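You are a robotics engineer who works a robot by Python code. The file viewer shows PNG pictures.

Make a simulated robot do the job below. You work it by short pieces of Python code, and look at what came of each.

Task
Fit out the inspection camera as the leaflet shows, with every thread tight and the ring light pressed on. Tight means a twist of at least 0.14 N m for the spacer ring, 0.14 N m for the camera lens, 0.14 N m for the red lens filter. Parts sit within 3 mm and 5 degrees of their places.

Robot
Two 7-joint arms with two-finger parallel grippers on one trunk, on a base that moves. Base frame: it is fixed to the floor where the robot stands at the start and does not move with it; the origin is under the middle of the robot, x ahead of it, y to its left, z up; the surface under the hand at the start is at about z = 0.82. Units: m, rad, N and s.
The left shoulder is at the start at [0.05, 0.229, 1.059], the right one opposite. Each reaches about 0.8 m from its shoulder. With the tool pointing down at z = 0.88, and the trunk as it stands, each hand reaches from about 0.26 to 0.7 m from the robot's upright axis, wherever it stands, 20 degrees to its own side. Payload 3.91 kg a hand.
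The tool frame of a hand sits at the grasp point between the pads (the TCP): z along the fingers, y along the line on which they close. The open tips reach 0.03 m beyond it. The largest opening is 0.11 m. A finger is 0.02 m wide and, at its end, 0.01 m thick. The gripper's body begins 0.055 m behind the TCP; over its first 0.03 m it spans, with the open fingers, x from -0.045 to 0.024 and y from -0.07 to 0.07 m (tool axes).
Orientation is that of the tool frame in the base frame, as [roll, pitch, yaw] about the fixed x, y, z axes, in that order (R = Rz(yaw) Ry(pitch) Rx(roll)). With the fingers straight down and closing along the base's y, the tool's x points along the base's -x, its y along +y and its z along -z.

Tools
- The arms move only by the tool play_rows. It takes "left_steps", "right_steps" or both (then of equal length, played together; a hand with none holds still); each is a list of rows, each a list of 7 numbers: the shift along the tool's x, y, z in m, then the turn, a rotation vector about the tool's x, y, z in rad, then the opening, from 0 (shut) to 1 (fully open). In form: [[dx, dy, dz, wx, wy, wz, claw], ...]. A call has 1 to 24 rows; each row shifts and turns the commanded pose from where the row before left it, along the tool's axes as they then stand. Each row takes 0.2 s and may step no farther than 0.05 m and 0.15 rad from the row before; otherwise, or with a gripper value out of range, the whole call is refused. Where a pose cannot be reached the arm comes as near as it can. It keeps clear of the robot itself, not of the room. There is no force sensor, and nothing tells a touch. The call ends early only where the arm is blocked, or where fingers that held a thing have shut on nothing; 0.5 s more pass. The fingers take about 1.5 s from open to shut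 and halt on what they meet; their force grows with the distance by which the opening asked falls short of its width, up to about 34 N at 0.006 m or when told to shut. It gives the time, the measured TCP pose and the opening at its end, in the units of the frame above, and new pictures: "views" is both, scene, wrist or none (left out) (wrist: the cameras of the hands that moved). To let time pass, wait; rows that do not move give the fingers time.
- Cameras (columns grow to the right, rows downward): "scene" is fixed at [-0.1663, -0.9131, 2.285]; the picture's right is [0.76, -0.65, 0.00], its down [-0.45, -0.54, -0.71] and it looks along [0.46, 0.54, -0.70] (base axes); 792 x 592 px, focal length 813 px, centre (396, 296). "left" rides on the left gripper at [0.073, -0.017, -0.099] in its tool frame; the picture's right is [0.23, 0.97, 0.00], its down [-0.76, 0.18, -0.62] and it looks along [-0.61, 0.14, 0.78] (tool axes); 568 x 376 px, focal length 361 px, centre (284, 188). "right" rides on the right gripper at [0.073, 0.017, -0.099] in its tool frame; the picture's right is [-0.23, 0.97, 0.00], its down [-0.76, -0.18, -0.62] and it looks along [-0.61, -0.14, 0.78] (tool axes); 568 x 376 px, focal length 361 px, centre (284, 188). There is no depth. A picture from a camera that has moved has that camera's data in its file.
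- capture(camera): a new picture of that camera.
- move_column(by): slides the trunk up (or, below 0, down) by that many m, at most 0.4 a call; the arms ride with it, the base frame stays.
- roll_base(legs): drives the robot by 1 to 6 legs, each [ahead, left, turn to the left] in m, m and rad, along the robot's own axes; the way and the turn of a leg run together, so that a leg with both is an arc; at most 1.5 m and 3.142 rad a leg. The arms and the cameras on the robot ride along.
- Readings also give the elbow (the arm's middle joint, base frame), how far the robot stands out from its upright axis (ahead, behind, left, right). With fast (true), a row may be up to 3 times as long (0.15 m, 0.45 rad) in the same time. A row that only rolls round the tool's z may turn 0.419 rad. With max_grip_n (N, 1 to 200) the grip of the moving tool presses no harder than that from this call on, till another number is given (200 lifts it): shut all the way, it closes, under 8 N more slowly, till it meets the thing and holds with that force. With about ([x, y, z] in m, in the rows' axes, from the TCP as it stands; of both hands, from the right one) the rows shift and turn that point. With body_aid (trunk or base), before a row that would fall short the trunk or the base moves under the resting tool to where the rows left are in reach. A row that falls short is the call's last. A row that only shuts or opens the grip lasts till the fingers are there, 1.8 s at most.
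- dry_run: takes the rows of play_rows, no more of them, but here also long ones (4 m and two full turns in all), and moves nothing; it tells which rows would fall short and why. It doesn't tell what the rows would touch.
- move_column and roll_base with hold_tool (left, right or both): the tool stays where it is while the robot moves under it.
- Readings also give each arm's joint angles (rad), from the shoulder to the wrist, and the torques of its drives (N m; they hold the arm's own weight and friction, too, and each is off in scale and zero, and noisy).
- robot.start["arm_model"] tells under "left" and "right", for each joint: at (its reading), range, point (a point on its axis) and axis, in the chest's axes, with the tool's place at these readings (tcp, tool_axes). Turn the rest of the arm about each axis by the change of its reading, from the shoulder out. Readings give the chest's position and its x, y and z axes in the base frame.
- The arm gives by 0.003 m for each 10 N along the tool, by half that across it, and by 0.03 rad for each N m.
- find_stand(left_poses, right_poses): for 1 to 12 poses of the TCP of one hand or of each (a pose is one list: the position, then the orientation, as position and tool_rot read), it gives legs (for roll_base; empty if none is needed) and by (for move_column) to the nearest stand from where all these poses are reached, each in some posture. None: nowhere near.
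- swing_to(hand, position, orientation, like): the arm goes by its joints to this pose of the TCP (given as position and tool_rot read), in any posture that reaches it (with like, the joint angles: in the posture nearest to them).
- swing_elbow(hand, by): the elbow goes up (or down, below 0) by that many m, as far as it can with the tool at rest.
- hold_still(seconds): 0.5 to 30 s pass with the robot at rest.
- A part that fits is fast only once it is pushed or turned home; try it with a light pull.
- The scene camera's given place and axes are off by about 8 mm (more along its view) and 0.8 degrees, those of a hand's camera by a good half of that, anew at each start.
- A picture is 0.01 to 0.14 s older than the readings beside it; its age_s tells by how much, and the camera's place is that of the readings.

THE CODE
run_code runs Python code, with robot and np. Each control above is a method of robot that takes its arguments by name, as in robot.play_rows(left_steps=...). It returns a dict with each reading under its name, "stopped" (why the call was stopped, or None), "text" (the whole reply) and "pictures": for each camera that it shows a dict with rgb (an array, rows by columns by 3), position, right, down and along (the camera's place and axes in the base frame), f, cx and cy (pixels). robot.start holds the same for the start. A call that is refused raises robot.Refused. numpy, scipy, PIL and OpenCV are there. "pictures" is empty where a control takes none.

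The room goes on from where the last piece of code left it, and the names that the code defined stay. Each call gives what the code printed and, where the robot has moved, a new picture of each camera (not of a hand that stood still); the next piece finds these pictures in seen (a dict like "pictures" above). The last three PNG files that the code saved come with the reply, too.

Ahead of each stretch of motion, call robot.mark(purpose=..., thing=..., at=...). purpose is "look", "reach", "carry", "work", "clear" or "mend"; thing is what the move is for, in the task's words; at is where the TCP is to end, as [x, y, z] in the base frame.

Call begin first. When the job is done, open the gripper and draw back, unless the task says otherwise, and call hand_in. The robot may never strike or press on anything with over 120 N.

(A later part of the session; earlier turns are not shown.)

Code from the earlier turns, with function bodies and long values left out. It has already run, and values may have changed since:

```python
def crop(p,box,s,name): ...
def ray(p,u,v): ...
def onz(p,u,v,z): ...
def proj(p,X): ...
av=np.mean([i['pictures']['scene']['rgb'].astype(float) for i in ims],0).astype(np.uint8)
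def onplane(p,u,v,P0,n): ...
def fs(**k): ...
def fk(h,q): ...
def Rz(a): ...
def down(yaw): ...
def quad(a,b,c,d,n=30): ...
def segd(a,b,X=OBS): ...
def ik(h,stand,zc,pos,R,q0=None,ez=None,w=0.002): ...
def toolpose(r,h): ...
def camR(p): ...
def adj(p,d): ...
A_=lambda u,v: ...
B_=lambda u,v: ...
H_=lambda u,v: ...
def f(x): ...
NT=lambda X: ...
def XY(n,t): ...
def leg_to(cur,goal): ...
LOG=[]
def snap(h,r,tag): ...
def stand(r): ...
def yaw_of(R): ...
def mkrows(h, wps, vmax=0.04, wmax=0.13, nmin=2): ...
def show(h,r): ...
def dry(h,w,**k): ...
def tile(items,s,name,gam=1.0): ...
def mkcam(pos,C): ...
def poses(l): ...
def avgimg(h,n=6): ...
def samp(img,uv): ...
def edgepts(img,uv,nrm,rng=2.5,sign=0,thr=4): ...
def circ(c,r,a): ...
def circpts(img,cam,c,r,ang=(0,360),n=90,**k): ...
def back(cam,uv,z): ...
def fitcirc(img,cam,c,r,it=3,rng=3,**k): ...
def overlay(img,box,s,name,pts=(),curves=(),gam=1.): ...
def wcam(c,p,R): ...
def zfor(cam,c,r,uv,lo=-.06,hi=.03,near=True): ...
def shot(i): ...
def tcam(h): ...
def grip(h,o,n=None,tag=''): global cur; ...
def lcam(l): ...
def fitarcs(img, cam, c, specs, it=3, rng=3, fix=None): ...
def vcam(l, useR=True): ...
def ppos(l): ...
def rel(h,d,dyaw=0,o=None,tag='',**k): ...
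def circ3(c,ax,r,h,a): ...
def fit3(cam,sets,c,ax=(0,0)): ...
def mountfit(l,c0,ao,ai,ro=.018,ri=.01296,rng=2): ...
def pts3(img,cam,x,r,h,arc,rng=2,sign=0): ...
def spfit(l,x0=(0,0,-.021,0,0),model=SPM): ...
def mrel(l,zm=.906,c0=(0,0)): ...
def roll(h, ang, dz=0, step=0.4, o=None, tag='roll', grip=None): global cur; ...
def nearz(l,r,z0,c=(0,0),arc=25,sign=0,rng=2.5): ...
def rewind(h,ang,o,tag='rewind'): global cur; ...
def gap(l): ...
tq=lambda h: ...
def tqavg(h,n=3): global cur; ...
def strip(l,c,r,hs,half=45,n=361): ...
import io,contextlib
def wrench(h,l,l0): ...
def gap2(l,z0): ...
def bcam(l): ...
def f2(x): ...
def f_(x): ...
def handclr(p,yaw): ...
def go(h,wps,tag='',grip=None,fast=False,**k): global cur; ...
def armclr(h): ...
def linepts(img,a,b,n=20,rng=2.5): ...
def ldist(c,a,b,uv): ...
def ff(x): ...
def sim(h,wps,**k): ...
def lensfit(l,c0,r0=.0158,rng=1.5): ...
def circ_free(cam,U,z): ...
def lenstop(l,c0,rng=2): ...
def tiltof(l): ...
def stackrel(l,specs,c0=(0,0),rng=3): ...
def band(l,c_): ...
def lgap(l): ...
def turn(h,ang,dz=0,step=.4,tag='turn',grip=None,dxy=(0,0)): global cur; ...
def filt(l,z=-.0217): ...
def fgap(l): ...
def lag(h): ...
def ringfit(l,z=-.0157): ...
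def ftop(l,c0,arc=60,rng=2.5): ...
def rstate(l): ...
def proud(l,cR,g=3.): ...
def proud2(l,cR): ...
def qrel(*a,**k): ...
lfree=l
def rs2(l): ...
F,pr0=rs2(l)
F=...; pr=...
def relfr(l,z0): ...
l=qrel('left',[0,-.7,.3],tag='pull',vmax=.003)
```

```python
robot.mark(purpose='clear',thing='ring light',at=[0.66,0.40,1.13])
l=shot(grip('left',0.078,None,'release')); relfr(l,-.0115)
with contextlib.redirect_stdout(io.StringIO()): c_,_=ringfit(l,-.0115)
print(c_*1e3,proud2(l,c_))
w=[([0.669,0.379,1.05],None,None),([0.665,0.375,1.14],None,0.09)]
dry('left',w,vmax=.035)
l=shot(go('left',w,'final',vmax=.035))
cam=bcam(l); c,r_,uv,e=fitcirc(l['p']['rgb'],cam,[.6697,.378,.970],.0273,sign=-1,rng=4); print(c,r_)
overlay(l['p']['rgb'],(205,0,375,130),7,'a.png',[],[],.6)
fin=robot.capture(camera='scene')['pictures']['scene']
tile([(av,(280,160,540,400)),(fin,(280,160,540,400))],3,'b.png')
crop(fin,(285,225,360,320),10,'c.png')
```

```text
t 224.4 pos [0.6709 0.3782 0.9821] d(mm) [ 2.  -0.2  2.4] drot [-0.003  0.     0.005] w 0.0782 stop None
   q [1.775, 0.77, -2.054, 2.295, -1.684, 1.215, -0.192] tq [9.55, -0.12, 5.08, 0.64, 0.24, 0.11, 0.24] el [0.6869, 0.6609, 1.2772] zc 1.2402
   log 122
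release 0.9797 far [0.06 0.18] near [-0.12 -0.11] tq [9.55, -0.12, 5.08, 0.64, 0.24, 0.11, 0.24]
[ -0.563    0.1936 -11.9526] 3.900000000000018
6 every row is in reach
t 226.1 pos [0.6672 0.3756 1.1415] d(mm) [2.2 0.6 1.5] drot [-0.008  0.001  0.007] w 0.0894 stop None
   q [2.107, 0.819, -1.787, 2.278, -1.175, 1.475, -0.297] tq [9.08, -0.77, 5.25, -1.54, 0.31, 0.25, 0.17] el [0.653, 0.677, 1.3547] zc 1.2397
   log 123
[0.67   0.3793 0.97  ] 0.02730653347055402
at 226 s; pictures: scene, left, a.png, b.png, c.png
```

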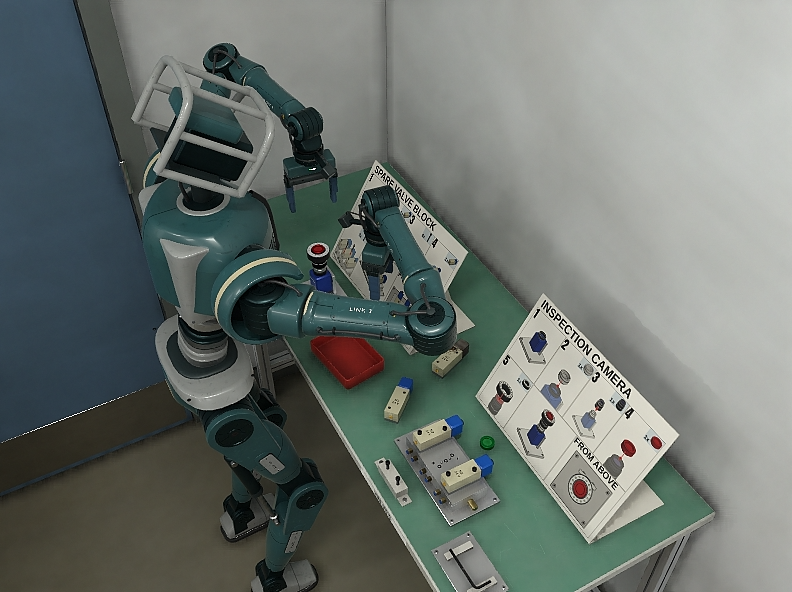

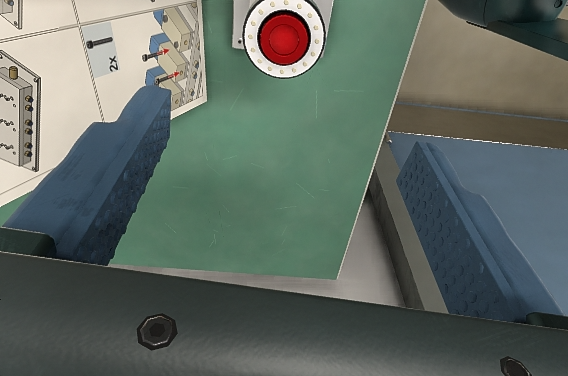

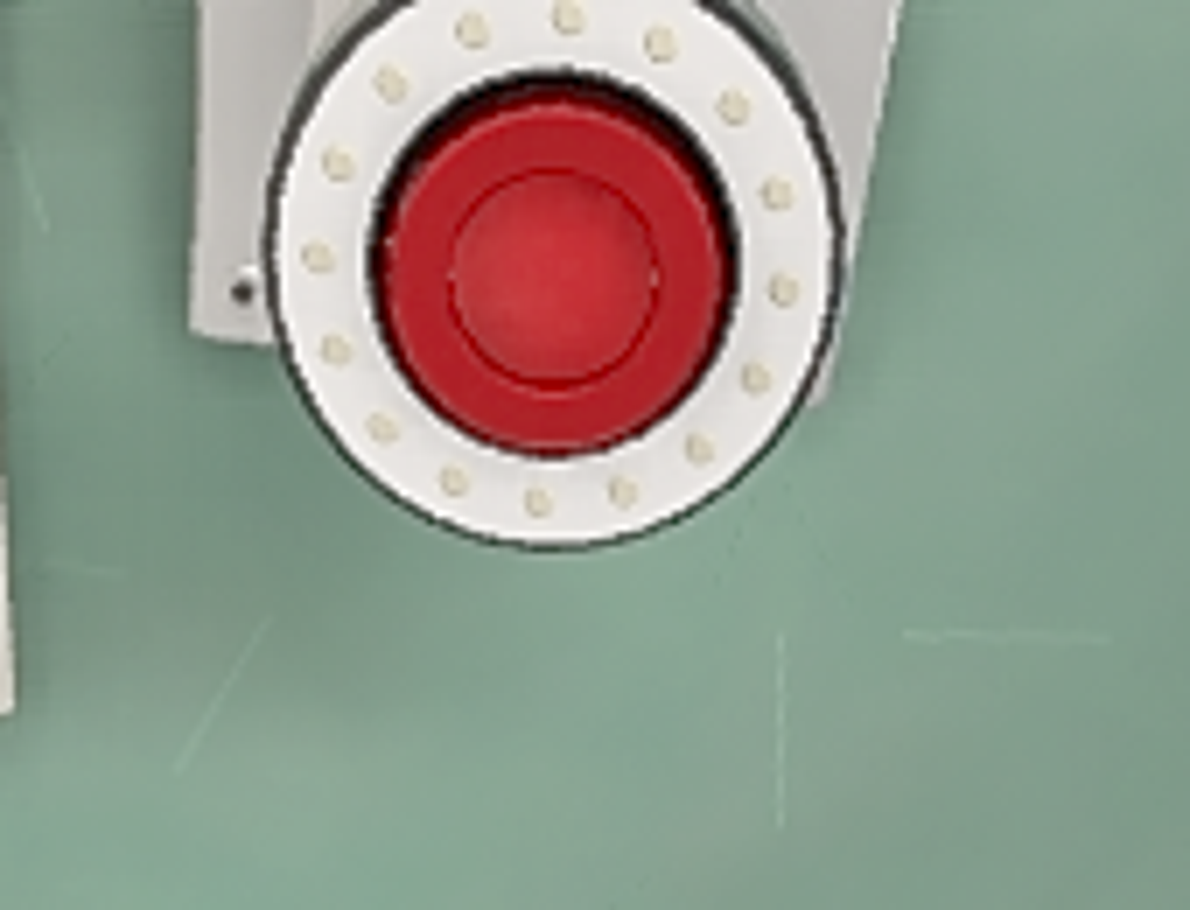

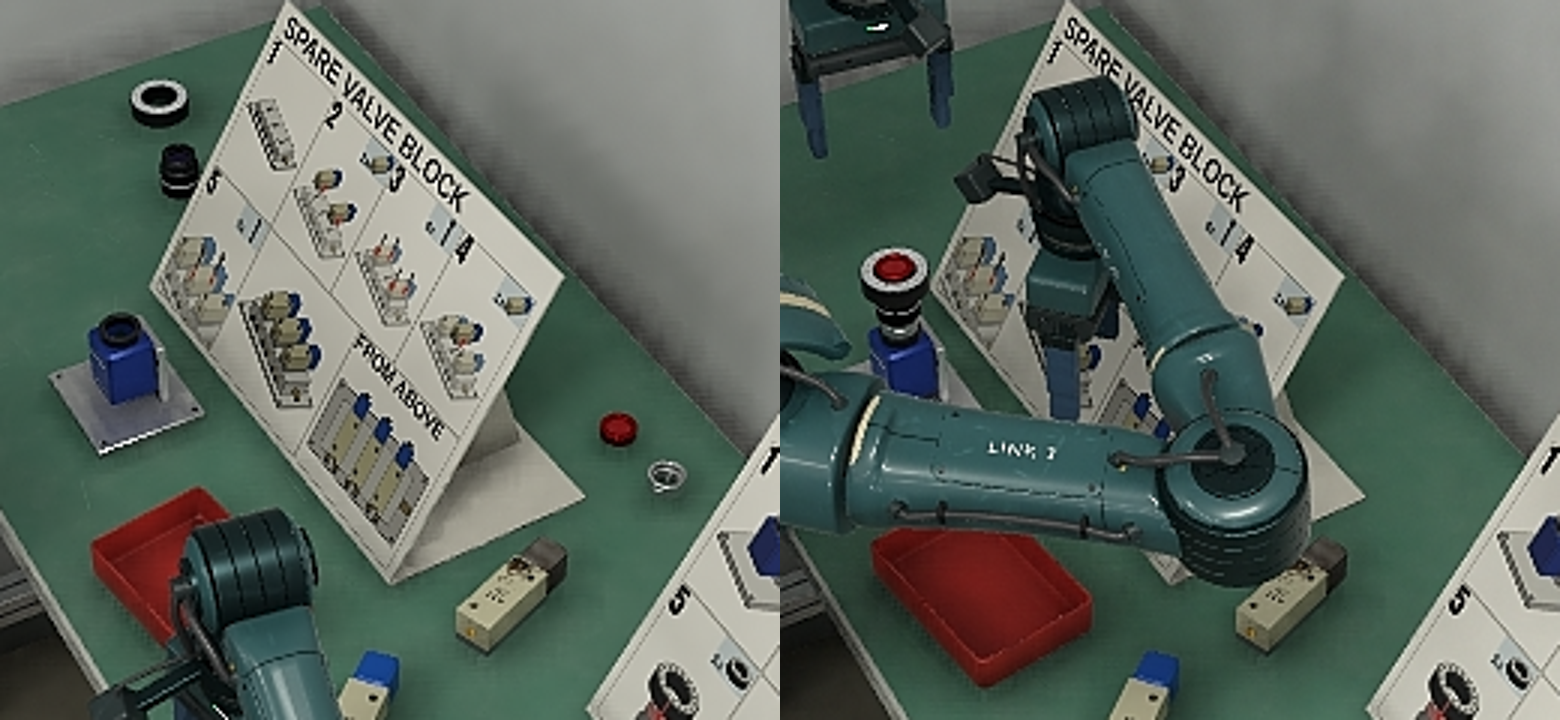

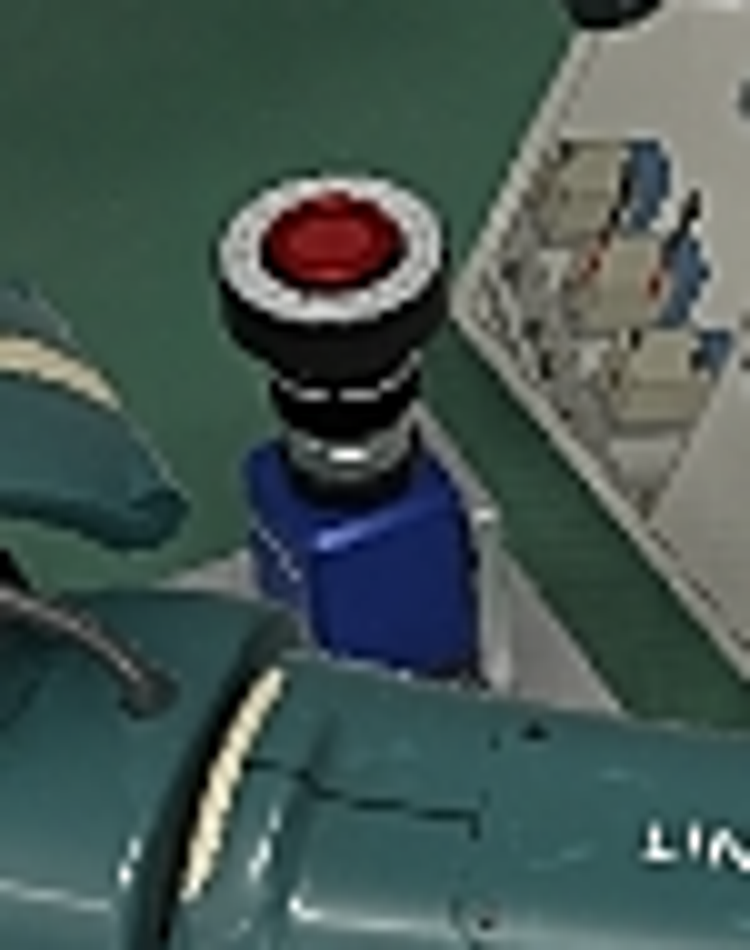

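Request:
hand_in()

```text
Handed in.
```

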